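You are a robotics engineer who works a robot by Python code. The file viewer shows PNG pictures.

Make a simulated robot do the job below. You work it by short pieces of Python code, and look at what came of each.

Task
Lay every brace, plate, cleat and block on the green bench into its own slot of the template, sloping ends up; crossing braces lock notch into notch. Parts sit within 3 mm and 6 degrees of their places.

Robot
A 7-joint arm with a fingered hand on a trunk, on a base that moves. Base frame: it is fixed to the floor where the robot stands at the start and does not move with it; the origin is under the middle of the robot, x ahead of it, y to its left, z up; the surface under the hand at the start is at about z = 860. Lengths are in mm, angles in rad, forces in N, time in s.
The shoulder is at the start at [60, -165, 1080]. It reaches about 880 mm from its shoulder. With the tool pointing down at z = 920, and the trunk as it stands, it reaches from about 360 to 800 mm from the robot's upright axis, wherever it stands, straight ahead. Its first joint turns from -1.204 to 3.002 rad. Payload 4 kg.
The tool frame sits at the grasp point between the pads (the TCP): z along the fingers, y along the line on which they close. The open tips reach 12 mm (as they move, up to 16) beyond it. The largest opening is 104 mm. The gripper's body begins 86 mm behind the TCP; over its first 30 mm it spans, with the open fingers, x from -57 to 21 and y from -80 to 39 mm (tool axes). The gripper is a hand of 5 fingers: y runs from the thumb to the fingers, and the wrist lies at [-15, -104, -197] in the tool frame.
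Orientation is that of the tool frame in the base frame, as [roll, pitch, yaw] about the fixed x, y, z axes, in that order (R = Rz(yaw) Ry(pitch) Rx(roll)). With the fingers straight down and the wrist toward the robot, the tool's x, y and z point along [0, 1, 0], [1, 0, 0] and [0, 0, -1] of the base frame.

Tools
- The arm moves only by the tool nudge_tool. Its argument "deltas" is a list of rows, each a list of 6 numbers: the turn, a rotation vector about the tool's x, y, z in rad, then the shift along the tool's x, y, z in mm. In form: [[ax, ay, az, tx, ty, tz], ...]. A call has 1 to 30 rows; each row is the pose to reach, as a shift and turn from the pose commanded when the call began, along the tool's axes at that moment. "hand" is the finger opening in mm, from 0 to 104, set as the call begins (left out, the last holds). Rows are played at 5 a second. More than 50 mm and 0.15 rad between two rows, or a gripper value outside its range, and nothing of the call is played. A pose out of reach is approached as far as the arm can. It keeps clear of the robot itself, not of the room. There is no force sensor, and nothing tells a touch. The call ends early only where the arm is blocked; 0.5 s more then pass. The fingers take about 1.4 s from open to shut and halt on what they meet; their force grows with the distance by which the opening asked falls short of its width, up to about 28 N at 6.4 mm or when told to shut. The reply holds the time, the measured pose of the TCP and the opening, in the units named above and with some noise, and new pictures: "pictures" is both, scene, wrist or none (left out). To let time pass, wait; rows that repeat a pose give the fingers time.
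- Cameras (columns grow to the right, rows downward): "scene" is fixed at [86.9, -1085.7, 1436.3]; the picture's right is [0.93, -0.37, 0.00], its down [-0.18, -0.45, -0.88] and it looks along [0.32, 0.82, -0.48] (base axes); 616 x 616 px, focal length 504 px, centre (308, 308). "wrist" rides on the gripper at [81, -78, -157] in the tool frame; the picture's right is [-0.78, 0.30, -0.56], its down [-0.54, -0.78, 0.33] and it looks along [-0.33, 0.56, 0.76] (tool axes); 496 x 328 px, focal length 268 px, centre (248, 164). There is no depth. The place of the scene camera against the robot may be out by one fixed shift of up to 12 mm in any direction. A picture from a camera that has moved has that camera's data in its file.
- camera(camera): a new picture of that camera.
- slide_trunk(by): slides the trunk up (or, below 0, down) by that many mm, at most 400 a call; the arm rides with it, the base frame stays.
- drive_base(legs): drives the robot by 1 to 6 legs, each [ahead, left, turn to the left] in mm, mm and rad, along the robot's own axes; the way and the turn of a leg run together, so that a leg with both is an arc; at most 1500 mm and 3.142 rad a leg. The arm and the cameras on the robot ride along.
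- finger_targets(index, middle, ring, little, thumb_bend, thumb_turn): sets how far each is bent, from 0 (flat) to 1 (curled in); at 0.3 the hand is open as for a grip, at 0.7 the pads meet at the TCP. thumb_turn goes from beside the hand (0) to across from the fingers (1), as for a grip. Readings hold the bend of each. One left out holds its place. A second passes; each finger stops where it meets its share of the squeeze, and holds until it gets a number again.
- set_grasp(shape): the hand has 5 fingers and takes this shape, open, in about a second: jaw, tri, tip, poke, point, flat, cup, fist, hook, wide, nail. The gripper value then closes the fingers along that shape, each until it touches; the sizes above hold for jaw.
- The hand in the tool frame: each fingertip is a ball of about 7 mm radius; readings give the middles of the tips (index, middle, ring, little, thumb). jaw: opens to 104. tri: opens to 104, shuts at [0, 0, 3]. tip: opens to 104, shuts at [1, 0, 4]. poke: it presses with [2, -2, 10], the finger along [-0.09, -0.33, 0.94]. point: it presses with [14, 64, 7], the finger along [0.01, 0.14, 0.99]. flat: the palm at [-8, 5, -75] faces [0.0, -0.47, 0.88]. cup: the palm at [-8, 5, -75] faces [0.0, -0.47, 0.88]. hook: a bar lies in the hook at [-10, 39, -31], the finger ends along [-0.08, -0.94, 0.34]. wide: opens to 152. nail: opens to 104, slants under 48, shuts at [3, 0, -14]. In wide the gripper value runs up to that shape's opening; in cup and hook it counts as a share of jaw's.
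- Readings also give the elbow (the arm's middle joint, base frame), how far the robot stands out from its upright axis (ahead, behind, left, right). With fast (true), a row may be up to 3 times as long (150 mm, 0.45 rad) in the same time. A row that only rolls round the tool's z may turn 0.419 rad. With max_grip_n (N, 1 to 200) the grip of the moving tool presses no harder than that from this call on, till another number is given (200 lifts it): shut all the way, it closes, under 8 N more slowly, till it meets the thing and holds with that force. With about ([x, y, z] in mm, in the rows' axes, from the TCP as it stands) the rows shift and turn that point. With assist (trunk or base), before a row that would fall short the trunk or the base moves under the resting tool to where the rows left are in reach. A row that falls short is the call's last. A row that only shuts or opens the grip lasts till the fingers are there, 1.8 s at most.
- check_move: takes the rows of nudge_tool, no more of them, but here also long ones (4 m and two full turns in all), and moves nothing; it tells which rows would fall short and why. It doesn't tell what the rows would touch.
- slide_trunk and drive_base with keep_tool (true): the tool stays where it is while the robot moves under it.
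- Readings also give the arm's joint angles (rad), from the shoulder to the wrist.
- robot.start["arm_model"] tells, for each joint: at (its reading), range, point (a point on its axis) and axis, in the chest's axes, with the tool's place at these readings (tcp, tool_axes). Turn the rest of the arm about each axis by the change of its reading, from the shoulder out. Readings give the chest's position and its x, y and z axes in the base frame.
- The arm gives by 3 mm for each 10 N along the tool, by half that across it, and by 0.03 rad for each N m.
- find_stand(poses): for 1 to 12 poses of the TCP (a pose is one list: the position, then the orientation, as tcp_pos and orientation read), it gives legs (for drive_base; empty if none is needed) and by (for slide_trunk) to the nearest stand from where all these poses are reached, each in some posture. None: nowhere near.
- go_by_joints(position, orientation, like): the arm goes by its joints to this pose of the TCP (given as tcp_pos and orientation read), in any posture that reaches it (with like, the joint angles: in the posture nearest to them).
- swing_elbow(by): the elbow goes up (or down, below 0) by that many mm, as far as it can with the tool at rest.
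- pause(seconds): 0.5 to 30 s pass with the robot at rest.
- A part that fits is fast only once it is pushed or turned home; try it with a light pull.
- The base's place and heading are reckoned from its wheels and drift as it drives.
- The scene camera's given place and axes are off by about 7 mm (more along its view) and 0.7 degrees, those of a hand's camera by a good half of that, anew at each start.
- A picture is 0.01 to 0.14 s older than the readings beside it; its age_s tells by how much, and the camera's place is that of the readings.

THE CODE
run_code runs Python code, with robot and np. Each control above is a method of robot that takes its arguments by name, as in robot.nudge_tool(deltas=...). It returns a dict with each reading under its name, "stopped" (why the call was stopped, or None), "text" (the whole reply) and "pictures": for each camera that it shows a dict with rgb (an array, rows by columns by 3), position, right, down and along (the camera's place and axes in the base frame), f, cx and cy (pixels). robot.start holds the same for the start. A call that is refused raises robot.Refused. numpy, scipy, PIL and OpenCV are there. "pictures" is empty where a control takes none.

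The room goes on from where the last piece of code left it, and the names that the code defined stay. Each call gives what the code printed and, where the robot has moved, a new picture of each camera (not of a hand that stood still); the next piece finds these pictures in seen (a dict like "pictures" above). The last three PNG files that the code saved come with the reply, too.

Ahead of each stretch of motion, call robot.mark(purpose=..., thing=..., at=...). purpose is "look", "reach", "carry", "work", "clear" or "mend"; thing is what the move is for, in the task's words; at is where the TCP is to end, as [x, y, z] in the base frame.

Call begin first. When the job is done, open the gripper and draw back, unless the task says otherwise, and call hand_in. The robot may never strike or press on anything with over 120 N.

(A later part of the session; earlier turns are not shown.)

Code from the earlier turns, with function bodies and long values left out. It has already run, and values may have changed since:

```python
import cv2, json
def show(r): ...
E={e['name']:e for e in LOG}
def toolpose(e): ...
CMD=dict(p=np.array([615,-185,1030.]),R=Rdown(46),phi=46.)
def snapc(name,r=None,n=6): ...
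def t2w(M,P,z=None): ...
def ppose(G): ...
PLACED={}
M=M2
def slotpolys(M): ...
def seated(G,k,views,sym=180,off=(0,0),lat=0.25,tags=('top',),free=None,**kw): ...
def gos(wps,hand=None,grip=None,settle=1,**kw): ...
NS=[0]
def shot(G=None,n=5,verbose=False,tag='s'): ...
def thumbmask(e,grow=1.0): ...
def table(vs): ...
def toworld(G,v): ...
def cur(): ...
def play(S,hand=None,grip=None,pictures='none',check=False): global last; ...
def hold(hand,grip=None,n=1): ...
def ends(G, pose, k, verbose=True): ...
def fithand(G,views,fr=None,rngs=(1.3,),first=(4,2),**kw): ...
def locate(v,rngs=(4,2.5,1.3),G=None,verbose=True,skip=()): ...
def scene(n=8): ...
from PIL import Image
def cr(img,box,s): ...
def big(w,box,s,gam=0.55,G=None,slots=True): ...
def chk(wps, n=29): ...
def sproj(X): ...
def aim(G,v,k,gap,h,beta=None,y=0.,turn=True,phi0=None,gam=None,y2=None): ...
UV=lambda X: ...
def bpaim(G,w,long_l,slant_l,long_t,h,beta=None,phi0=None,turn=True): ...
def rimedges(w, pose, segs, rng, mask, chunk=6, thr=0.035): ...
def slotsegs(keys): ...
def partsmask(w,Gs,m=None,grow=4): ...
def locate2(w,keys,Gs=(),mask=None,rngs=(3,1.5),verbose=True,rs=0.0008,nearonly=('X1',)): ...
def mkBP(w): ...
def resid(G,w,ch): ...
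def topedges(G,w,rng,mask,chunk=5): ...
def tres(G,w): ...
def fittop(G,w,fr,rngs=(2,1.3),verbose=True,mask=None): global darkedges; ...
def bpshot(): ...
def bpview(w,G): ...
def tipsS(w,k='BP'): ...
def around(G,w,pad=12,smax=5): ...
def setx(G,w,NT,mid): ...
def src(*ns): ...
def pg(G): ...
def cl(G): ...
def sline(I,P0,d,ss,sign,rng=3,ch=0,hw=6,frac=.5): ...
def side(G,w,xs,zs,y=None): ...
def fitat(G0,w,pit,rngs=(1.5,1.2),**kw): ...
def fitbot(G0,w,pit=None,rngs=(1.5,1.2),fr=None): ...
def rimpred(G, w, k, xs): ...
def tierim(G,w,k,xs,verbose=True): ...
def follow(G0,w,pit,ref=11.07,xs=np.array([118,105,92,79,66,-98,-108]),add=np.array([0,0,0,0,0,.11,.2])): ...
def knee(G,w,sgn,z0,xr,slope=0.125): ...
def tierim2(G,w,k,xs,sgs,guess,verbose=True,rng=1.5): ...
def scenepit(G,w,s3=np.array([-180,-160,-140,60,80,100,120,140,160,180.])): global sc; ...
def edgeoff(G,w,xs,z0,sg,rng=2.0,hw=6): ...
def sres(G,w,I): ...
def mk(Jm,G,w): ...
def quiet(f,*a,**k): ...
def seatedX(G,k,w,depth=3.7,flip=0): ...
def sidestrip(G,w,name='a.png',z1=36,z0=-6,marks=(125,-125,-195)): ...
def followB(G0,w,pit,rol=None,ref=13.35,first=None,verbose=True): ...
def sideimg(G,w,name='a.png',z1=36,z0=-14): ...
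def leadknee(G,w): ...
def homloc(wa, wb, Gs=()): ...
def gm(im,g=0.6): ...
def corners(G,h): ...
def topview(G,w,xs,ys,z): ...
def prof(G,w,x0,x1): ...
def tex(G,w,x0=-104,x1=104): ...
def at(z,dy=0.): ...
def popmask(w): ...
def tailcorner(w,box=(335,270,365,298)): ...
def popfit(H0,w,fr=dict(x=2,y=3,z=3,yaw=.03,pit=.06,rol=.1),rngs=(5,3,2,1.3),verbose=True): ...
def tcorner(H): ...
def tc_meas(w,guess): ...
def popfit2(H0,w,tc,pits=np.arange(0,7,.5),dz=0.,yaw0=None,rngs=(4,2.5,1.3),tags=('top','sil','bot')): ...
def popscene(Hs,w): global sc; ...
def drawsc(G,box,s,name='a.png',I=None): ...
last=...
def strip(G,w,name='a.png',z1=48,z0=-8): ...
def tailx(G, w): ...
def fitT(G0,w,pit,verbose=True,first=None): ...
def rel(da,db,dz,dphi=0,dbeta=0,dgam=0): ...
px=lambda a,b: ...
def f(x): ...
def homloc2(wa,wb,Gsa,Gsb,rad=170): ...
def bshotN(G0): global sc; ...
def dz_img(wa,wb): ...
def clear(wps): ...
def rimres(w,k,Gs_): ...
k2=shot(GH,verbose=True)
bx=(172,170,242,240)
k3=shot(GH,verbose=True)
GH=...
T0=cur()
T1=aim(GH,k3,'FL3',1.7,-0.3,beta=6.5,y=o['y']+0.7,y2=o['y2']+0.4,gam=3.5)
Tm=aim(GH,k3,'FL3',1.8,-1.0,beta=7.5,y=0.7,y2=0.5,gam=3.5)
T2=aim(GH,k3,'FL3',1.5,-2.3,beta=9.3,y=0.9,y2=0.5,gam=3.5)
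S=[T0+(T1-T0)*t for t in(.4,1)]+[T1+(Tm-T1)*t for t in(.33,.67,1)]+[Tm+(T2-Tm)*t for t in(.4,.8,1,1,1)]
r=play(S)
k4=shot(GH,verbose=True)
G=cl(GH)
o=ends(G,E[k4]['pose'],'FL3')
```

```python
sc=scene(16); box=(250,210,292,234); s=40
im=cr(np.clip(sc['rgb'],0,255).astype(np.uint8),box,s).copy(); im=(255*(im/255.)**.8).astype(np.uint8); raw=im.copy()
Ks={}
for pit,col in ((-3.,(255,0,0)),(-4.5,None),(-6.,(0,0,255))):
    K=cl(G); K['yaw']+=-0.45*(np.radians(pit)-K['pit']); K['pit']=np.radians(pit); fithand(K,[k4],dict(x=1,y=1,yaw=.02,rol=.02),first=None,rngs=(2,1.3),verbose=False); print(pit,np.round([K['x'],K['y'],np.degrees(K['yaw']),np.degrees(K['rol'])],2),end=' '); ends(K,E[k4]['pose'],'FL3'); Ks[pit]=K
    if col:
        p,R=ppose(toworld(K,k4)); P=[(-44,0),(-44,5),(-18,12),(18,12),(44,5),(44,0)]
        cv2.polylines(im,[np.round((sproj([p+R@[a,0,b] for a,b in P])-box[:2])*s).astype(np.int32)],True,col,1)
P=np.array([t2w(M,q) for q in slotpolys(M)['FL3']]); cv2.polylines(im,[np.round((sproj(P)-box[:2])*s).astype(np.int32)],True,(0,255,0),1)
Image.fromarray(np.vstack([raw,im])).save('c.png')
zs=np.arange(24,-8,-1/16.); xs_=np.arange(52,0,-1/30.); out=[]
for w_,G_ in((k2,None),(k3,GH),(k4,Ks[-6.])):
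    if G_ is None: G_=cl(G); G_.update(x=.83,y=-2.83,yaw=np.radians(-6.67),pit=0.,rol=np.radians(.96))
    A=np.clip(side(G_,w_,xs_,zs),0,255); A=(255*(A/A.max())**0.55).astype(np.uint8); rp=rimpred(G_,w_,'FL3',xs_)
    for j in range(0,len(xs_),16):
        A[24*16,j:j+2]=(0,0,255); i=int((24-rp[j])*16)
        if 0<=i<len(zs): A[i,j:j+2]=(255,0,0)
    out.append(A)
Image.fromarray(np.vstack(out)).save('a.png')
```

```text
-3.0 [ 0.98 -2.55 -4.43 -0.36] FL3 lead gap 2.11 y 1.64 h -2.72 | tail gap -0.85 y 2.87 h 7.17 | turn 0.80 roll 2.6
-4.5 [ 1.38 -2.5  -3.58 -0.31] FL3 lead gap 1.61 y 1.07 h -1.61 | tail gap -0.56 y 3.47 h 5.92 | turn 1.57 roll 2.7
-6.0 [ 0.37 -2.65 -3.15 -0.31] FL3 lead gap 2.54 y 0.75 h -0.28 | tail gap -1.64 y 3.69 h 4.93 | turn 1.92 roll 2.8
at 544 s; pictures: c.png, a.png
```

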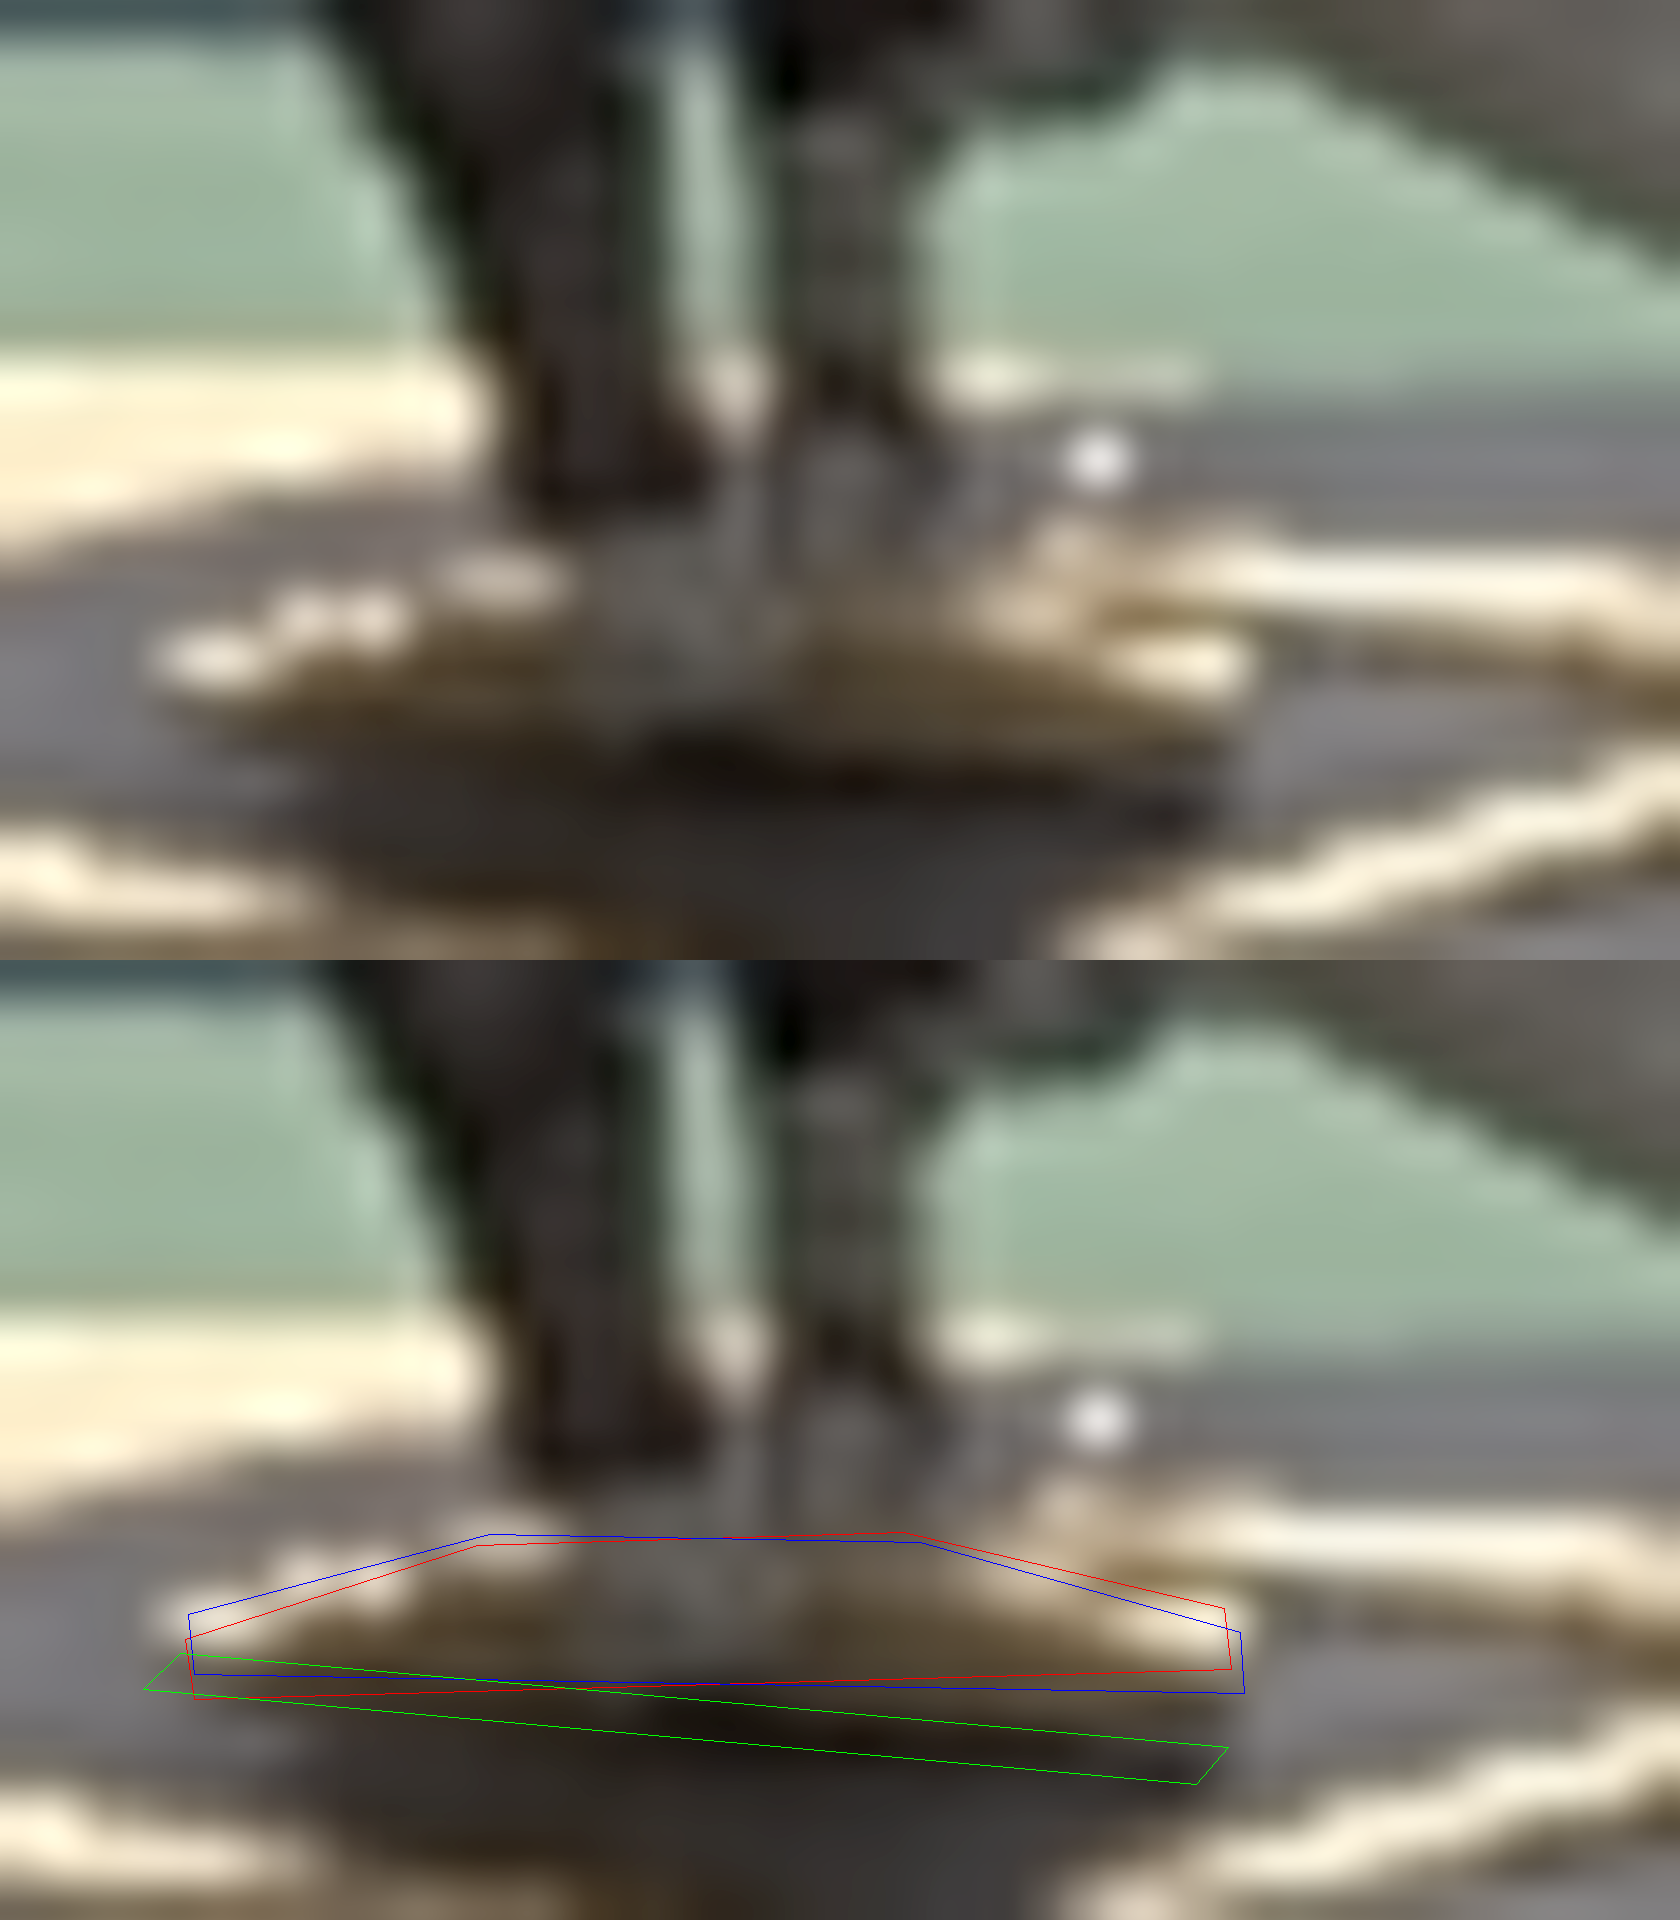

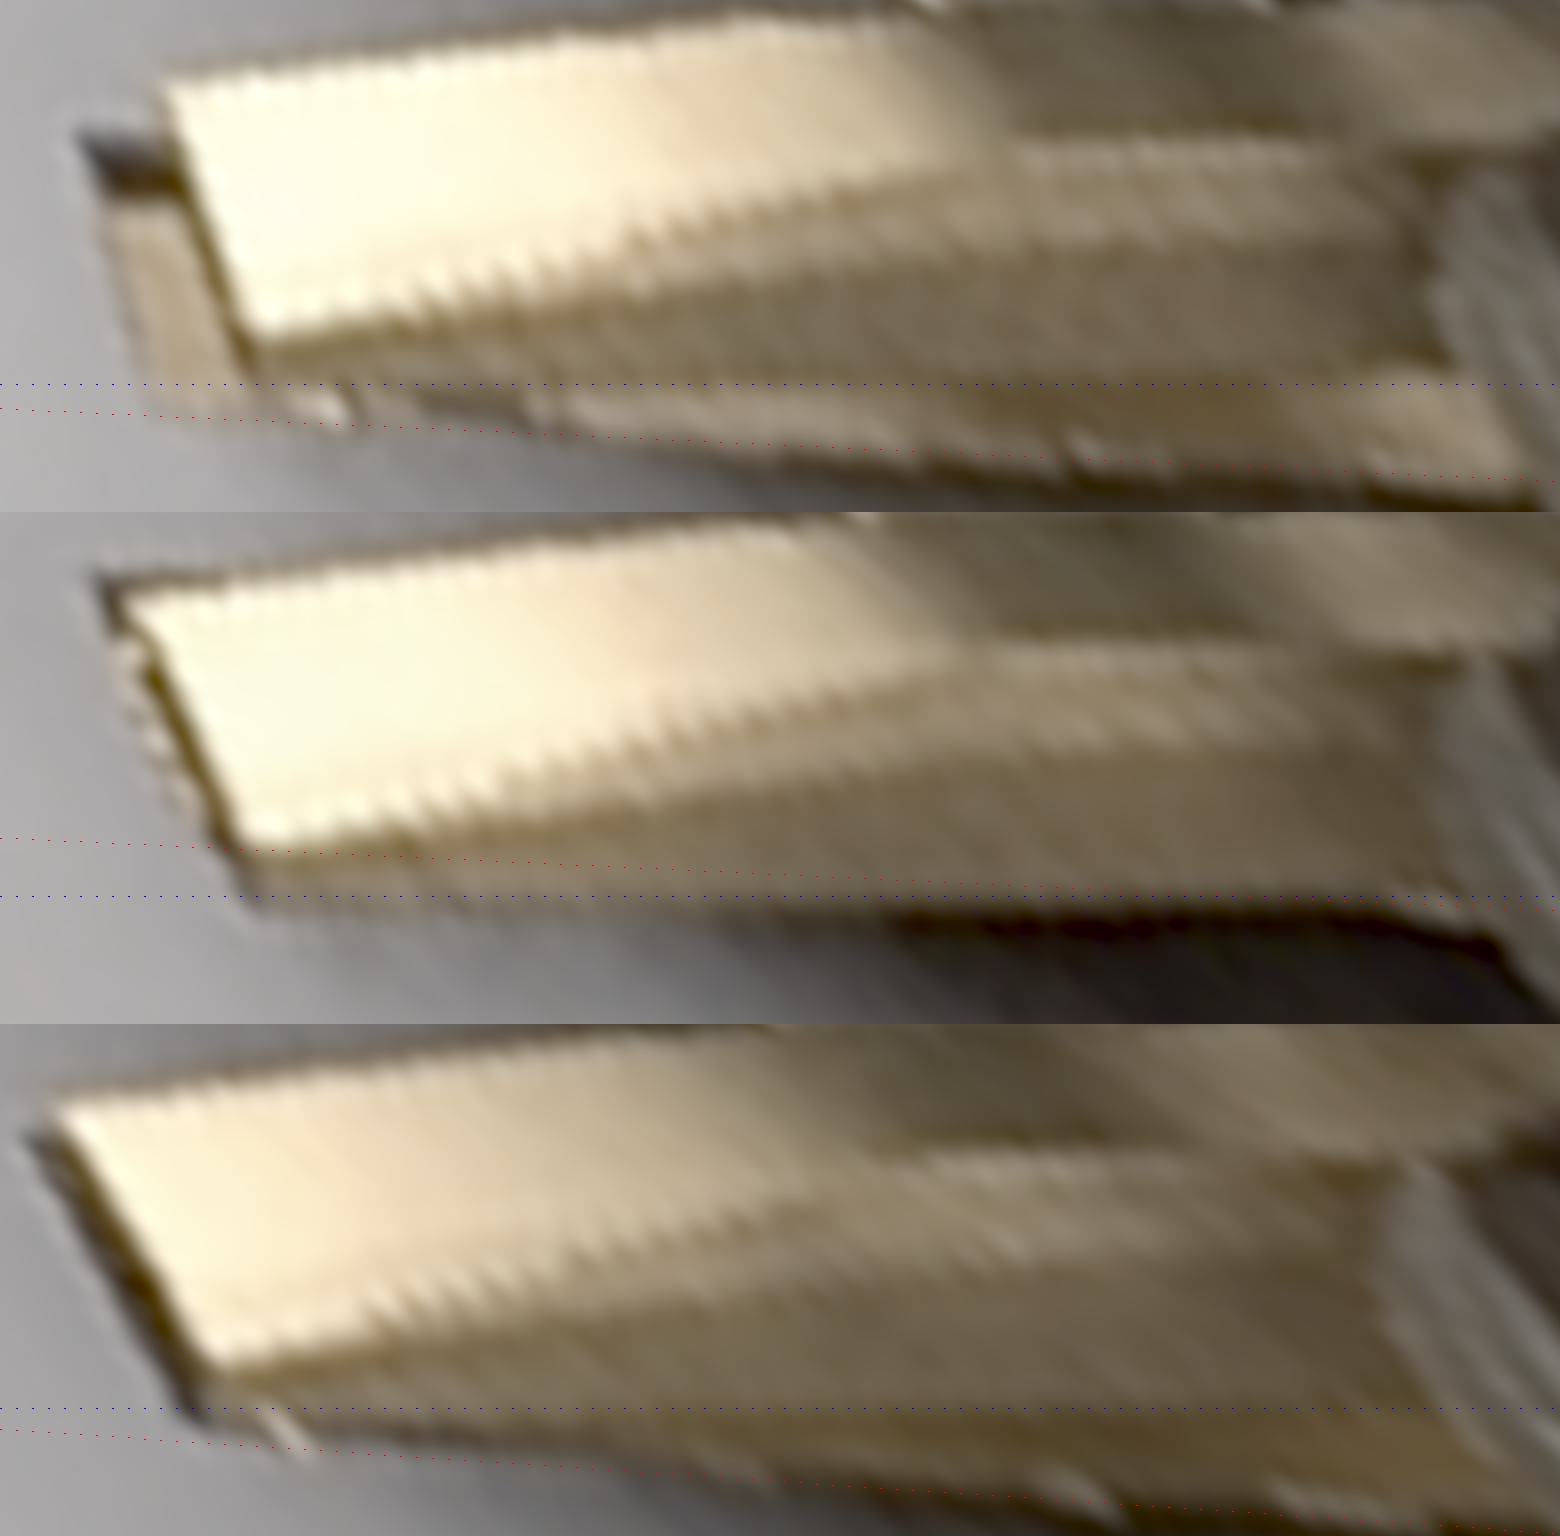

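```python
K=cl(Ks[-4.5]); K['yaw']+=-0.45*np.radians(-0.7); K['pit']=np.radians(-5.2); K['x']=1.5; GH=K; o=ends(GH,E[k4]['pose'],'FL3'); T0=cur()
T1=aim(GH,k4,'FL3',1.2,o['h']-0.3,beta=9.6,y=0.55,y2=0.7,gam=2.5)
T2=aim(GH,k4,'FL3',0.1,o['h']-1.1,beta=10.5,y=0.5,y2=0.5,gam=1.5); print(T0,T1,T2,sep='\n')
S=[T0+(T1-T0)*t for t in(.25,.6,1)]+[T1+(T2-T1)*t for t in(.4,.8,1,1,1)]
robot.mark(purpose='carry',thing='finger brace',at=list(map(float,S[-1][:3])))
r=play(S); show(r); print(last['fingertips'])
k5=shot(GH,verbose=True); table([k4,k5]); G=cl(GH); fithand(G,[k5],dict(x=1,y=1,yaw=.02,rol=.02),first=None,rngs=(2.5,1.3),tags=('top','sil')); o=ends(G,E[k5]['pose'],'FL3')
Image.fromarray(np.hstack(big(k5,bx,13,G=G,gam=.7))).save('a.png')
def fstrip(w_,G_,name='b.png'):
    zs=np.arange(24,-8,-1/16.); xs_=np.arange(52,0,-1/30.); A=np.clip(side(G_,w_,xs_,zs),0,255); A=(255*(A/A.max())**0.55).astype(np.uint8); rp=rimpred(G_,w_,'FL3',xs_)
    for j in range(0,len(xs_),16):
        A[24*16,j:j+2]=(0,0,255); i=int((24-rp[j])*16)
        if 0<=i<len(zs): A[i,j:j+2]=(255,0,0)
    global sc
    sc=scene(12); box=(252,216,291,232); s=40; im=cr(np.clip(sc['rgb'],0,255).astype(np.uint8),box,s).copy(); im=(255*(im/255.)**.8).astype(np.uint8)
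    p,R=ppose(toworld(G_,w_) if G_.get('hand') else G_); P=[(-44,0),(-44,5),(-18,12),(18,12),(44,5),(44,0)]
    cv2.polylines(im,[np.round((sproj([p+R@[a,0,b] for a,b in P])-box[:2])*s).astype(np.int32)],True,(0,0,255),1)
    Image.fromarray(np.vstack([A[:,:1560],im[:,:1560]])).save(name)
fstrip(k5,G)
```

```text
FL3 lead gap 1.45 y 0.84 h -1.09 | tail gap -0.48 y 3.67 h 5.35 | turn 1.85 roll 2.8
[528.32927047 396.47215715 899.20592944  59.70159135   9.3          3.5       ]
[527.10211928 395.11572662 899.14748061  57.86209941   9.6          2.5       ]
[525.83347526 395.6198802  899.03214832  57.67530042  10.5          1.5       ]
t 546.0 tcp [527.1 393.5 900.7] phi 57.42 z-ax [ 0.137 -0.119 -0.983] open 1.1 stopped None
  q [1.096, 0.056, -1.518, 1.555, 0.546, -1.239, 0.752] elbow [487.3, 4.1, 1107.3] chest [98.0, 71.8, 1260.9]
[[10.0, 7.6, 4.0], [-9.0, 6.5, 4.6], [-25.1, -3.5, -64.6], [-37.1, -4.9, -70.8], [0.2, -11.7, 3.8]]
s216 n 0 24 med 0.11 out 2 vs readings [ 2.3  0.4 -2. ] [-0.6  0.4 -0.5] sd [0.12 0.19 0.38] | vs cmd [ 3.47 -1.32 -0.95]
 s215 t 544.1 off[ 2.09 -1.54  0.37 -3.29  4.13 -2.55] [1.096, 0.047, -1.489, 1.518, 0.609, -1.232, 0.681]
 s216 t 546.0 off[ 3.47 -1.32 -0.95 -0.17  3.13  0.66] dcmd[ -2.50  -0.85  -0.17 -29.36] dact[ -1.11  -0.64  -1.50 -26.16] [1.096, 0.056, -1.518, 1.555, 0.546, -1.239, 0.752]
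n 13 med 0.07 out 0 | x 1.77(0.13) y -2.46(0.24) yaw -3.48(0.32)deg rol -0.72(1.08)deg
FL3 lead gap 0.82 y 1.59 h -3.52 | tail gap 0.24 y 1.51 h 4.49 | turn -0.05 roll 0.2
at 546 s; pictures: scene, wrist, a.png, b.png
```

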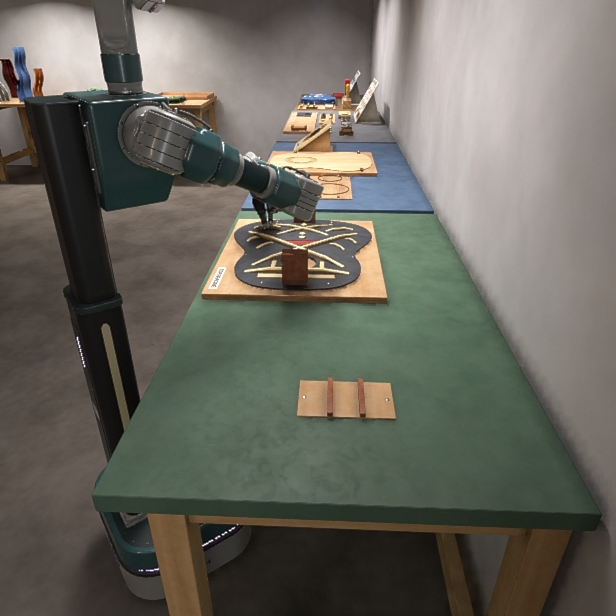

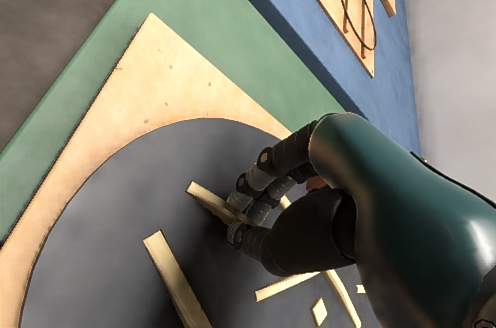

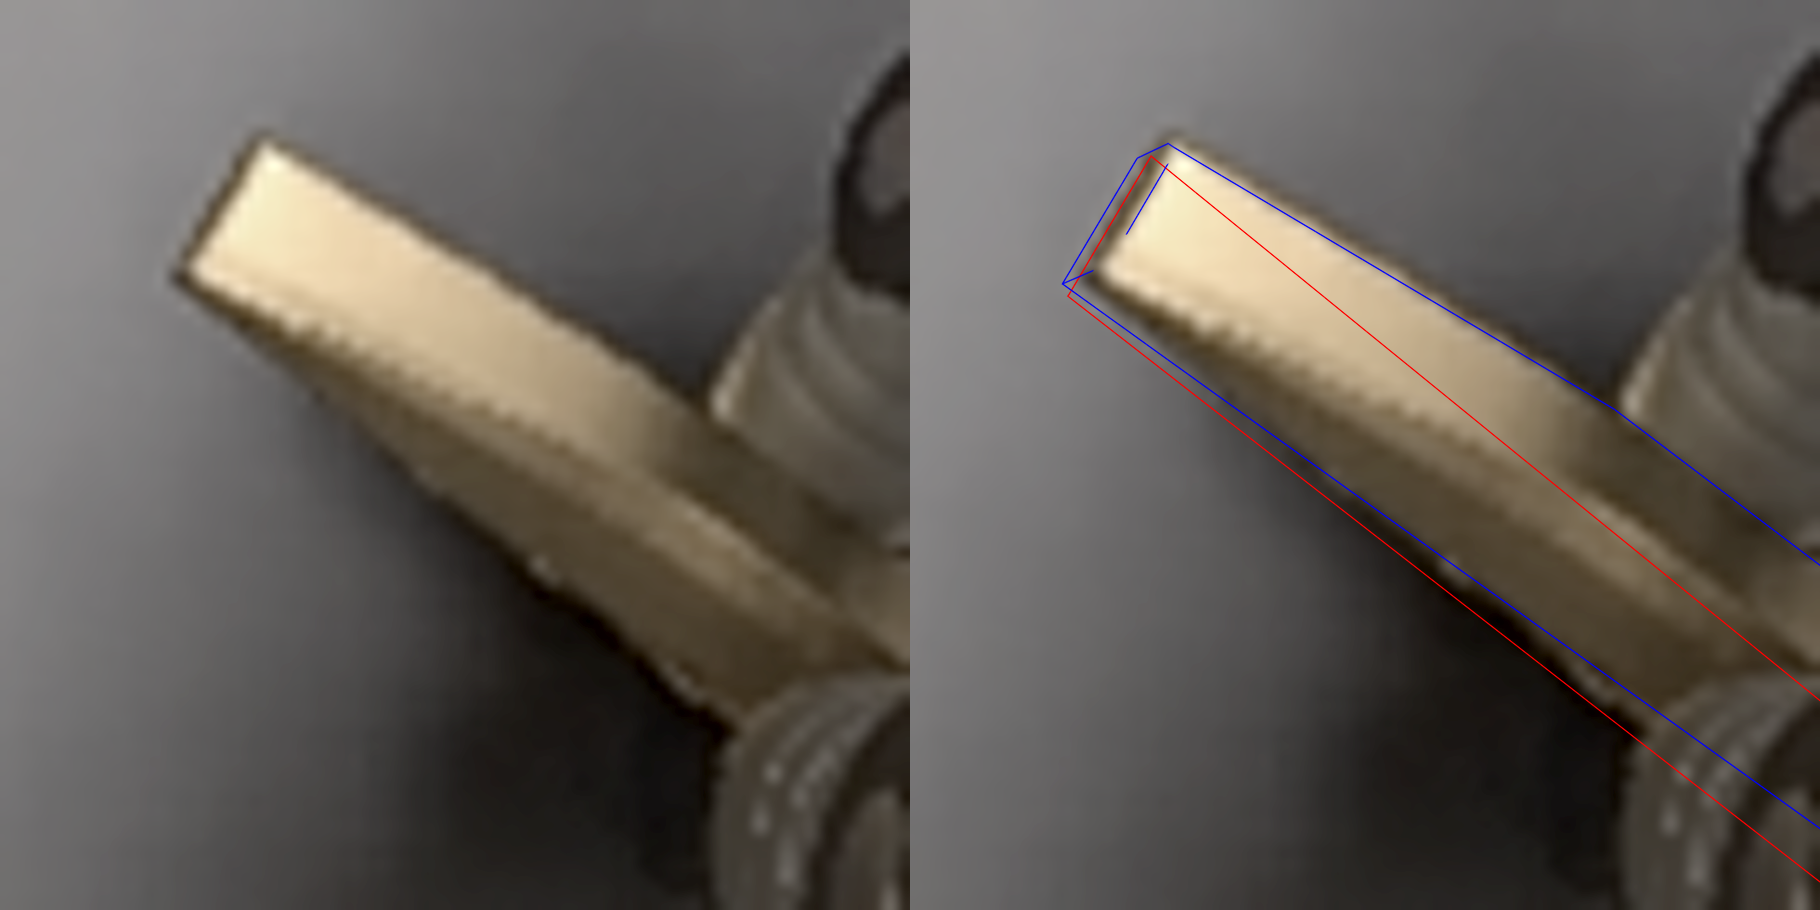

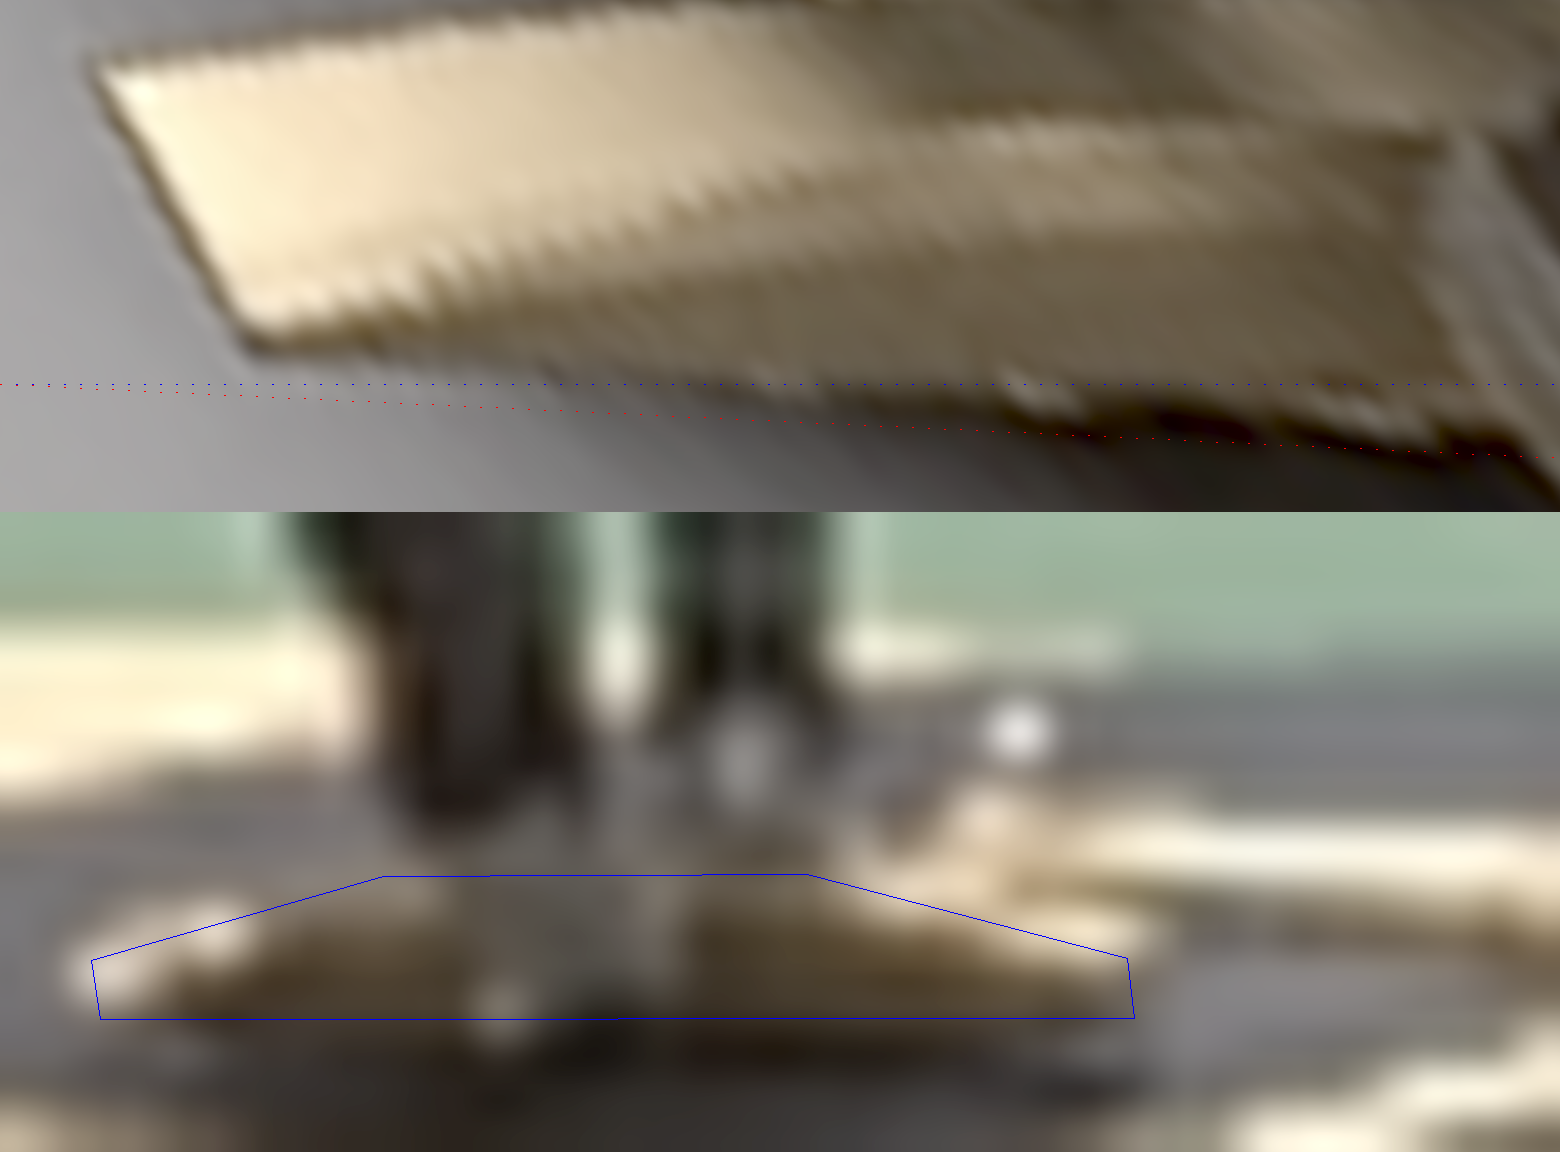

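```python
robot.mark(purpose='clear',thing='finger brace',at=list(map(float,CMD['p'])))
r=hold(17); show(r)
NS[0]+=1; k6='s'+str(NS[0]); e=snapc(k6,n=8); e['pose']=toolpose(e); p_r=e['pose']; locate(k6,verbose=True)
HF6=seatedX(G,'FL3',k6); 
bx2=(172,170,282,262); Image.fromarray(np.hstack(big(k6,bx2,8,G=HF6,gam=.6))).save('a.png'); fstrip(k6,HF6)
K=seated(G,'FL3',[k6],tags=('top','sil'),chunk=4,mask=thumbmask(E[k6])); ends(K,E[k6]['pose'],'FL3')
```

```text
t 547.5 open 19.9 tips [[7.9, 18.7, 3.7], [-8.6, 15.0, 3.8], [0.9, -17.6, 2.8]]
t 547.5 tcp [526.  393.6 900.7] phi 57.63 z-ax [ 0.136 -0.12  -0.983] open 19.9 stopped None
  q [1.096, 0.054, -1.517, 1.555, 0.548, -1.239, 0.752] elbow [487.3, 4.1, 1107.3] chest [97.4, 71.8, 1260.9]
s217 n 1 22 med 0.09 out 3 vs readings [ 1.8  1.6 -1.8] [-0.4  0.2 -0.2] sd [0.11 0.18 0.37] | vs cmd [ 2.67 -0.61 -0.51]
n 21 med 0.07 out 0 | x 526.86(0.24) y 391.08(0.19) z 883.24(0.59) yaw 143.58(0.30)deg pit 0.34(0.70)deg rol -0.10(1.44)deg
FL3 off along 0.31 across -0.26 height -2.70 turn -0.57 deg; pitch -0.34 roll -0.10 world [-0.09  0.39 -2.7 ]
FL3 lead gap 0.04 y 0.70 h -2.96 | tail gap 0.66 y -0.18 h -2.44 | turn -0.57 roll -0.1
at 548 s; pictures: scene, wrist, a.png, b.png
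```

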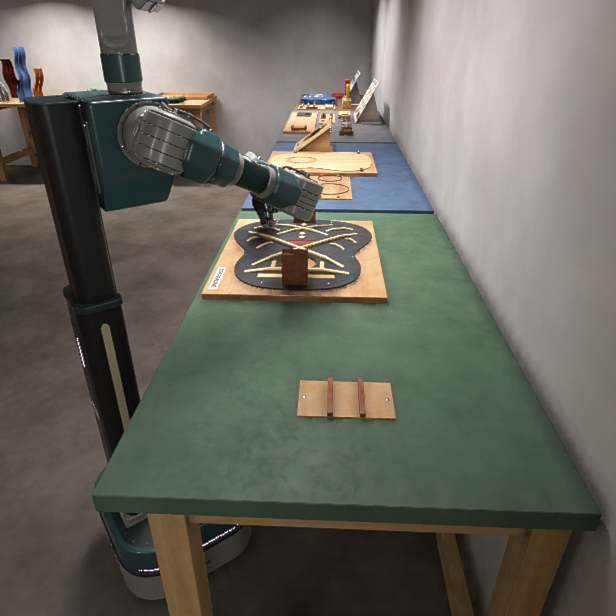

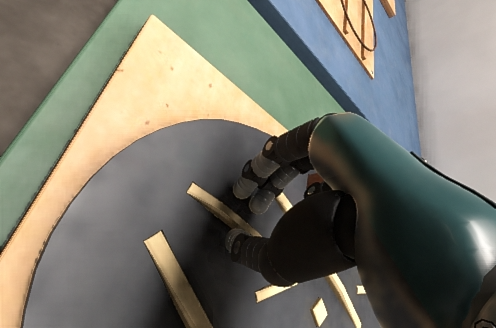

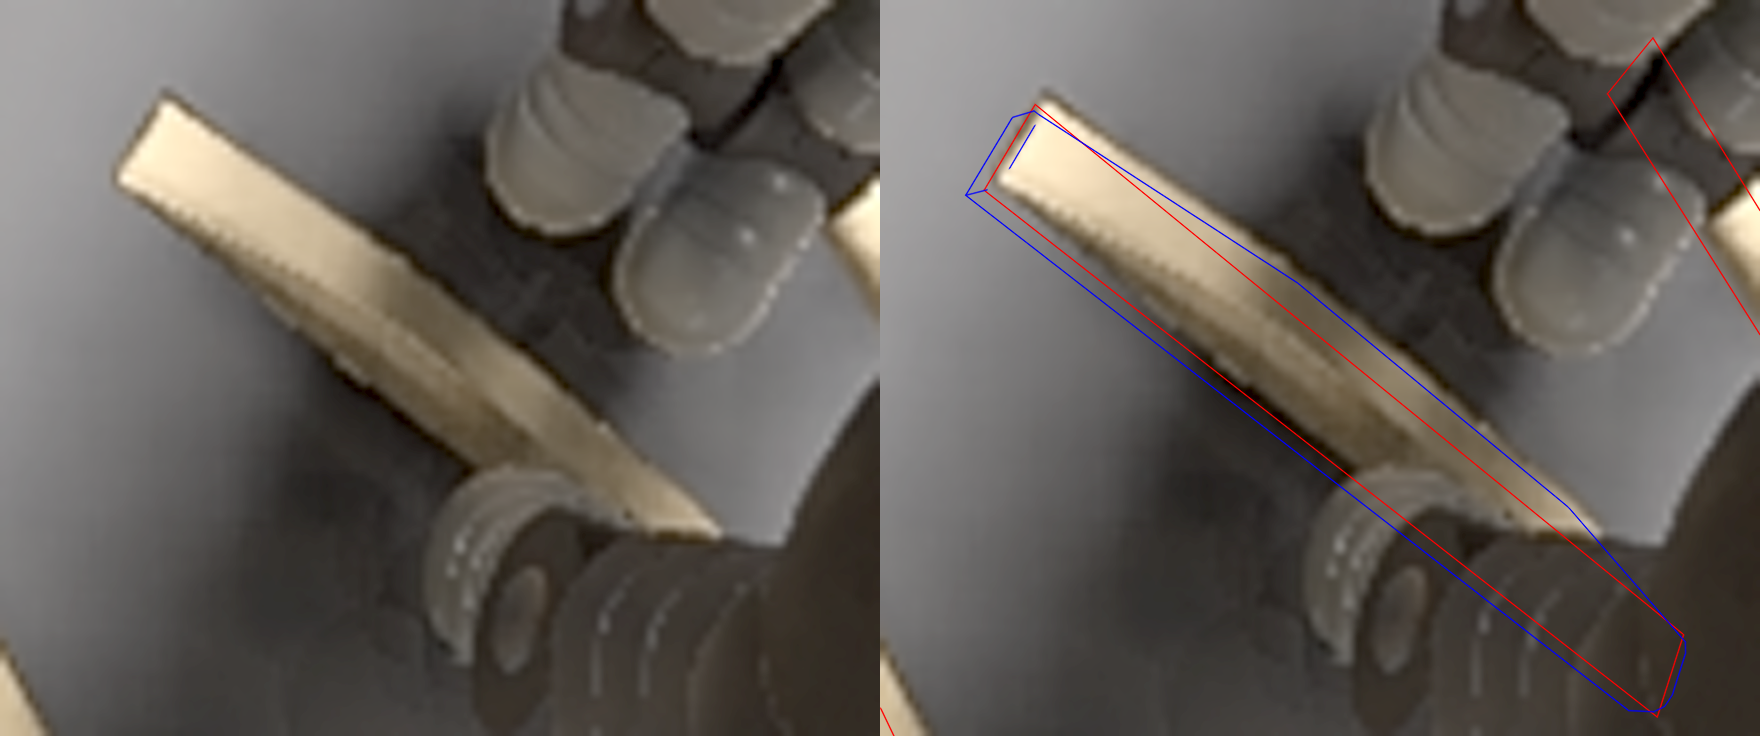

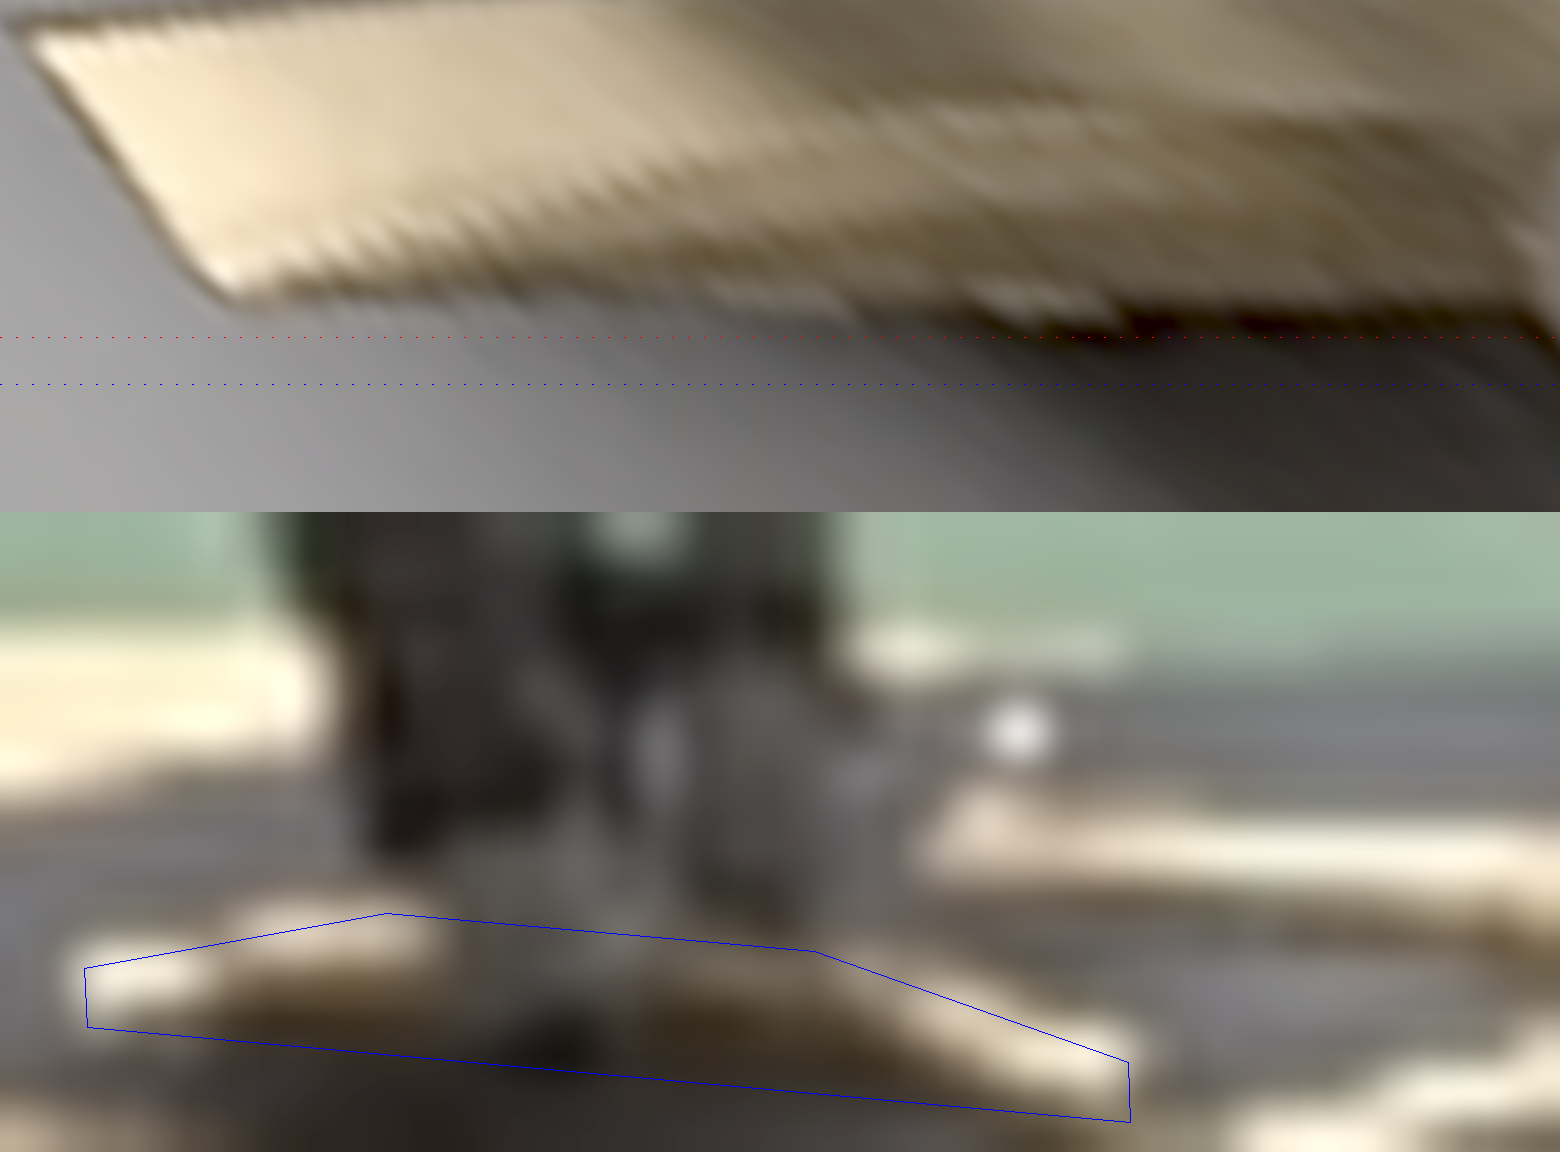

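```python
PLACED['FL3']=HF6
c0=cur()
w=[(c0[0]-1,c0[1]-1,935,c0[3],8,1),(520,300,1020,55,0,0)]
clear(w)
if chk(w):
    robot.mark(purpose='clear',thing='finger brace',at=[520.,300.,1020.])
    r=gos(w,settle=1,vstart=4,acc=7,blend=30)
    z1=shot(None,n=10,verbose=True)
    a,b=big(z1,(0,0,496,328),4,gam=.8); Image.fromarray(a).save('a.png'); Image.fromarray(b).save('b.png')
```

```text
{('arm', 'NB'): (90, array([525., 395., 919.,  58.]), array([ 493.,    0., 1112.])), ('arm', 'TB'): (183, array([525., 395., 919.,  58.]), array([ 493.,    0., 1112.])), ('hand', 'NB'): (230, array([ 520.,  300., 1020.,   55.]), array([ 512., -103., 1142.])), ('hand', 'TB'): (22, array([525., 386., 937.,  57.]), array([ 498.,  -10., 1117.]))} [ 1.18  0.39 -1.29  1.99  0.82 -1.36  0.79]
every row is in reach 
t 549.8 tcp [ 523.1  298.3 1020.4] phi 54.96 z-ax [ 0.002 -0.002 -1.   ] open 17.3 stopped None
  q [1.18, 0.375, -1.281, 1.981, 0.824, -1.374, 0.782] elbow [512.3, -101.8, 1141.3] chest [98.8, 71.8, 1259.3]
s218 n 0 67 med 0.06 out 0 vs readings [-0.5 -0.5  0.8] [ 0.7 -1.1 -1.4] sd [0.17 0.31 0.43] | vs cmd [ 2.93 -1.9   1.2 ]
at 550 s; pictures: scene, wrist, a.png, b.png
```

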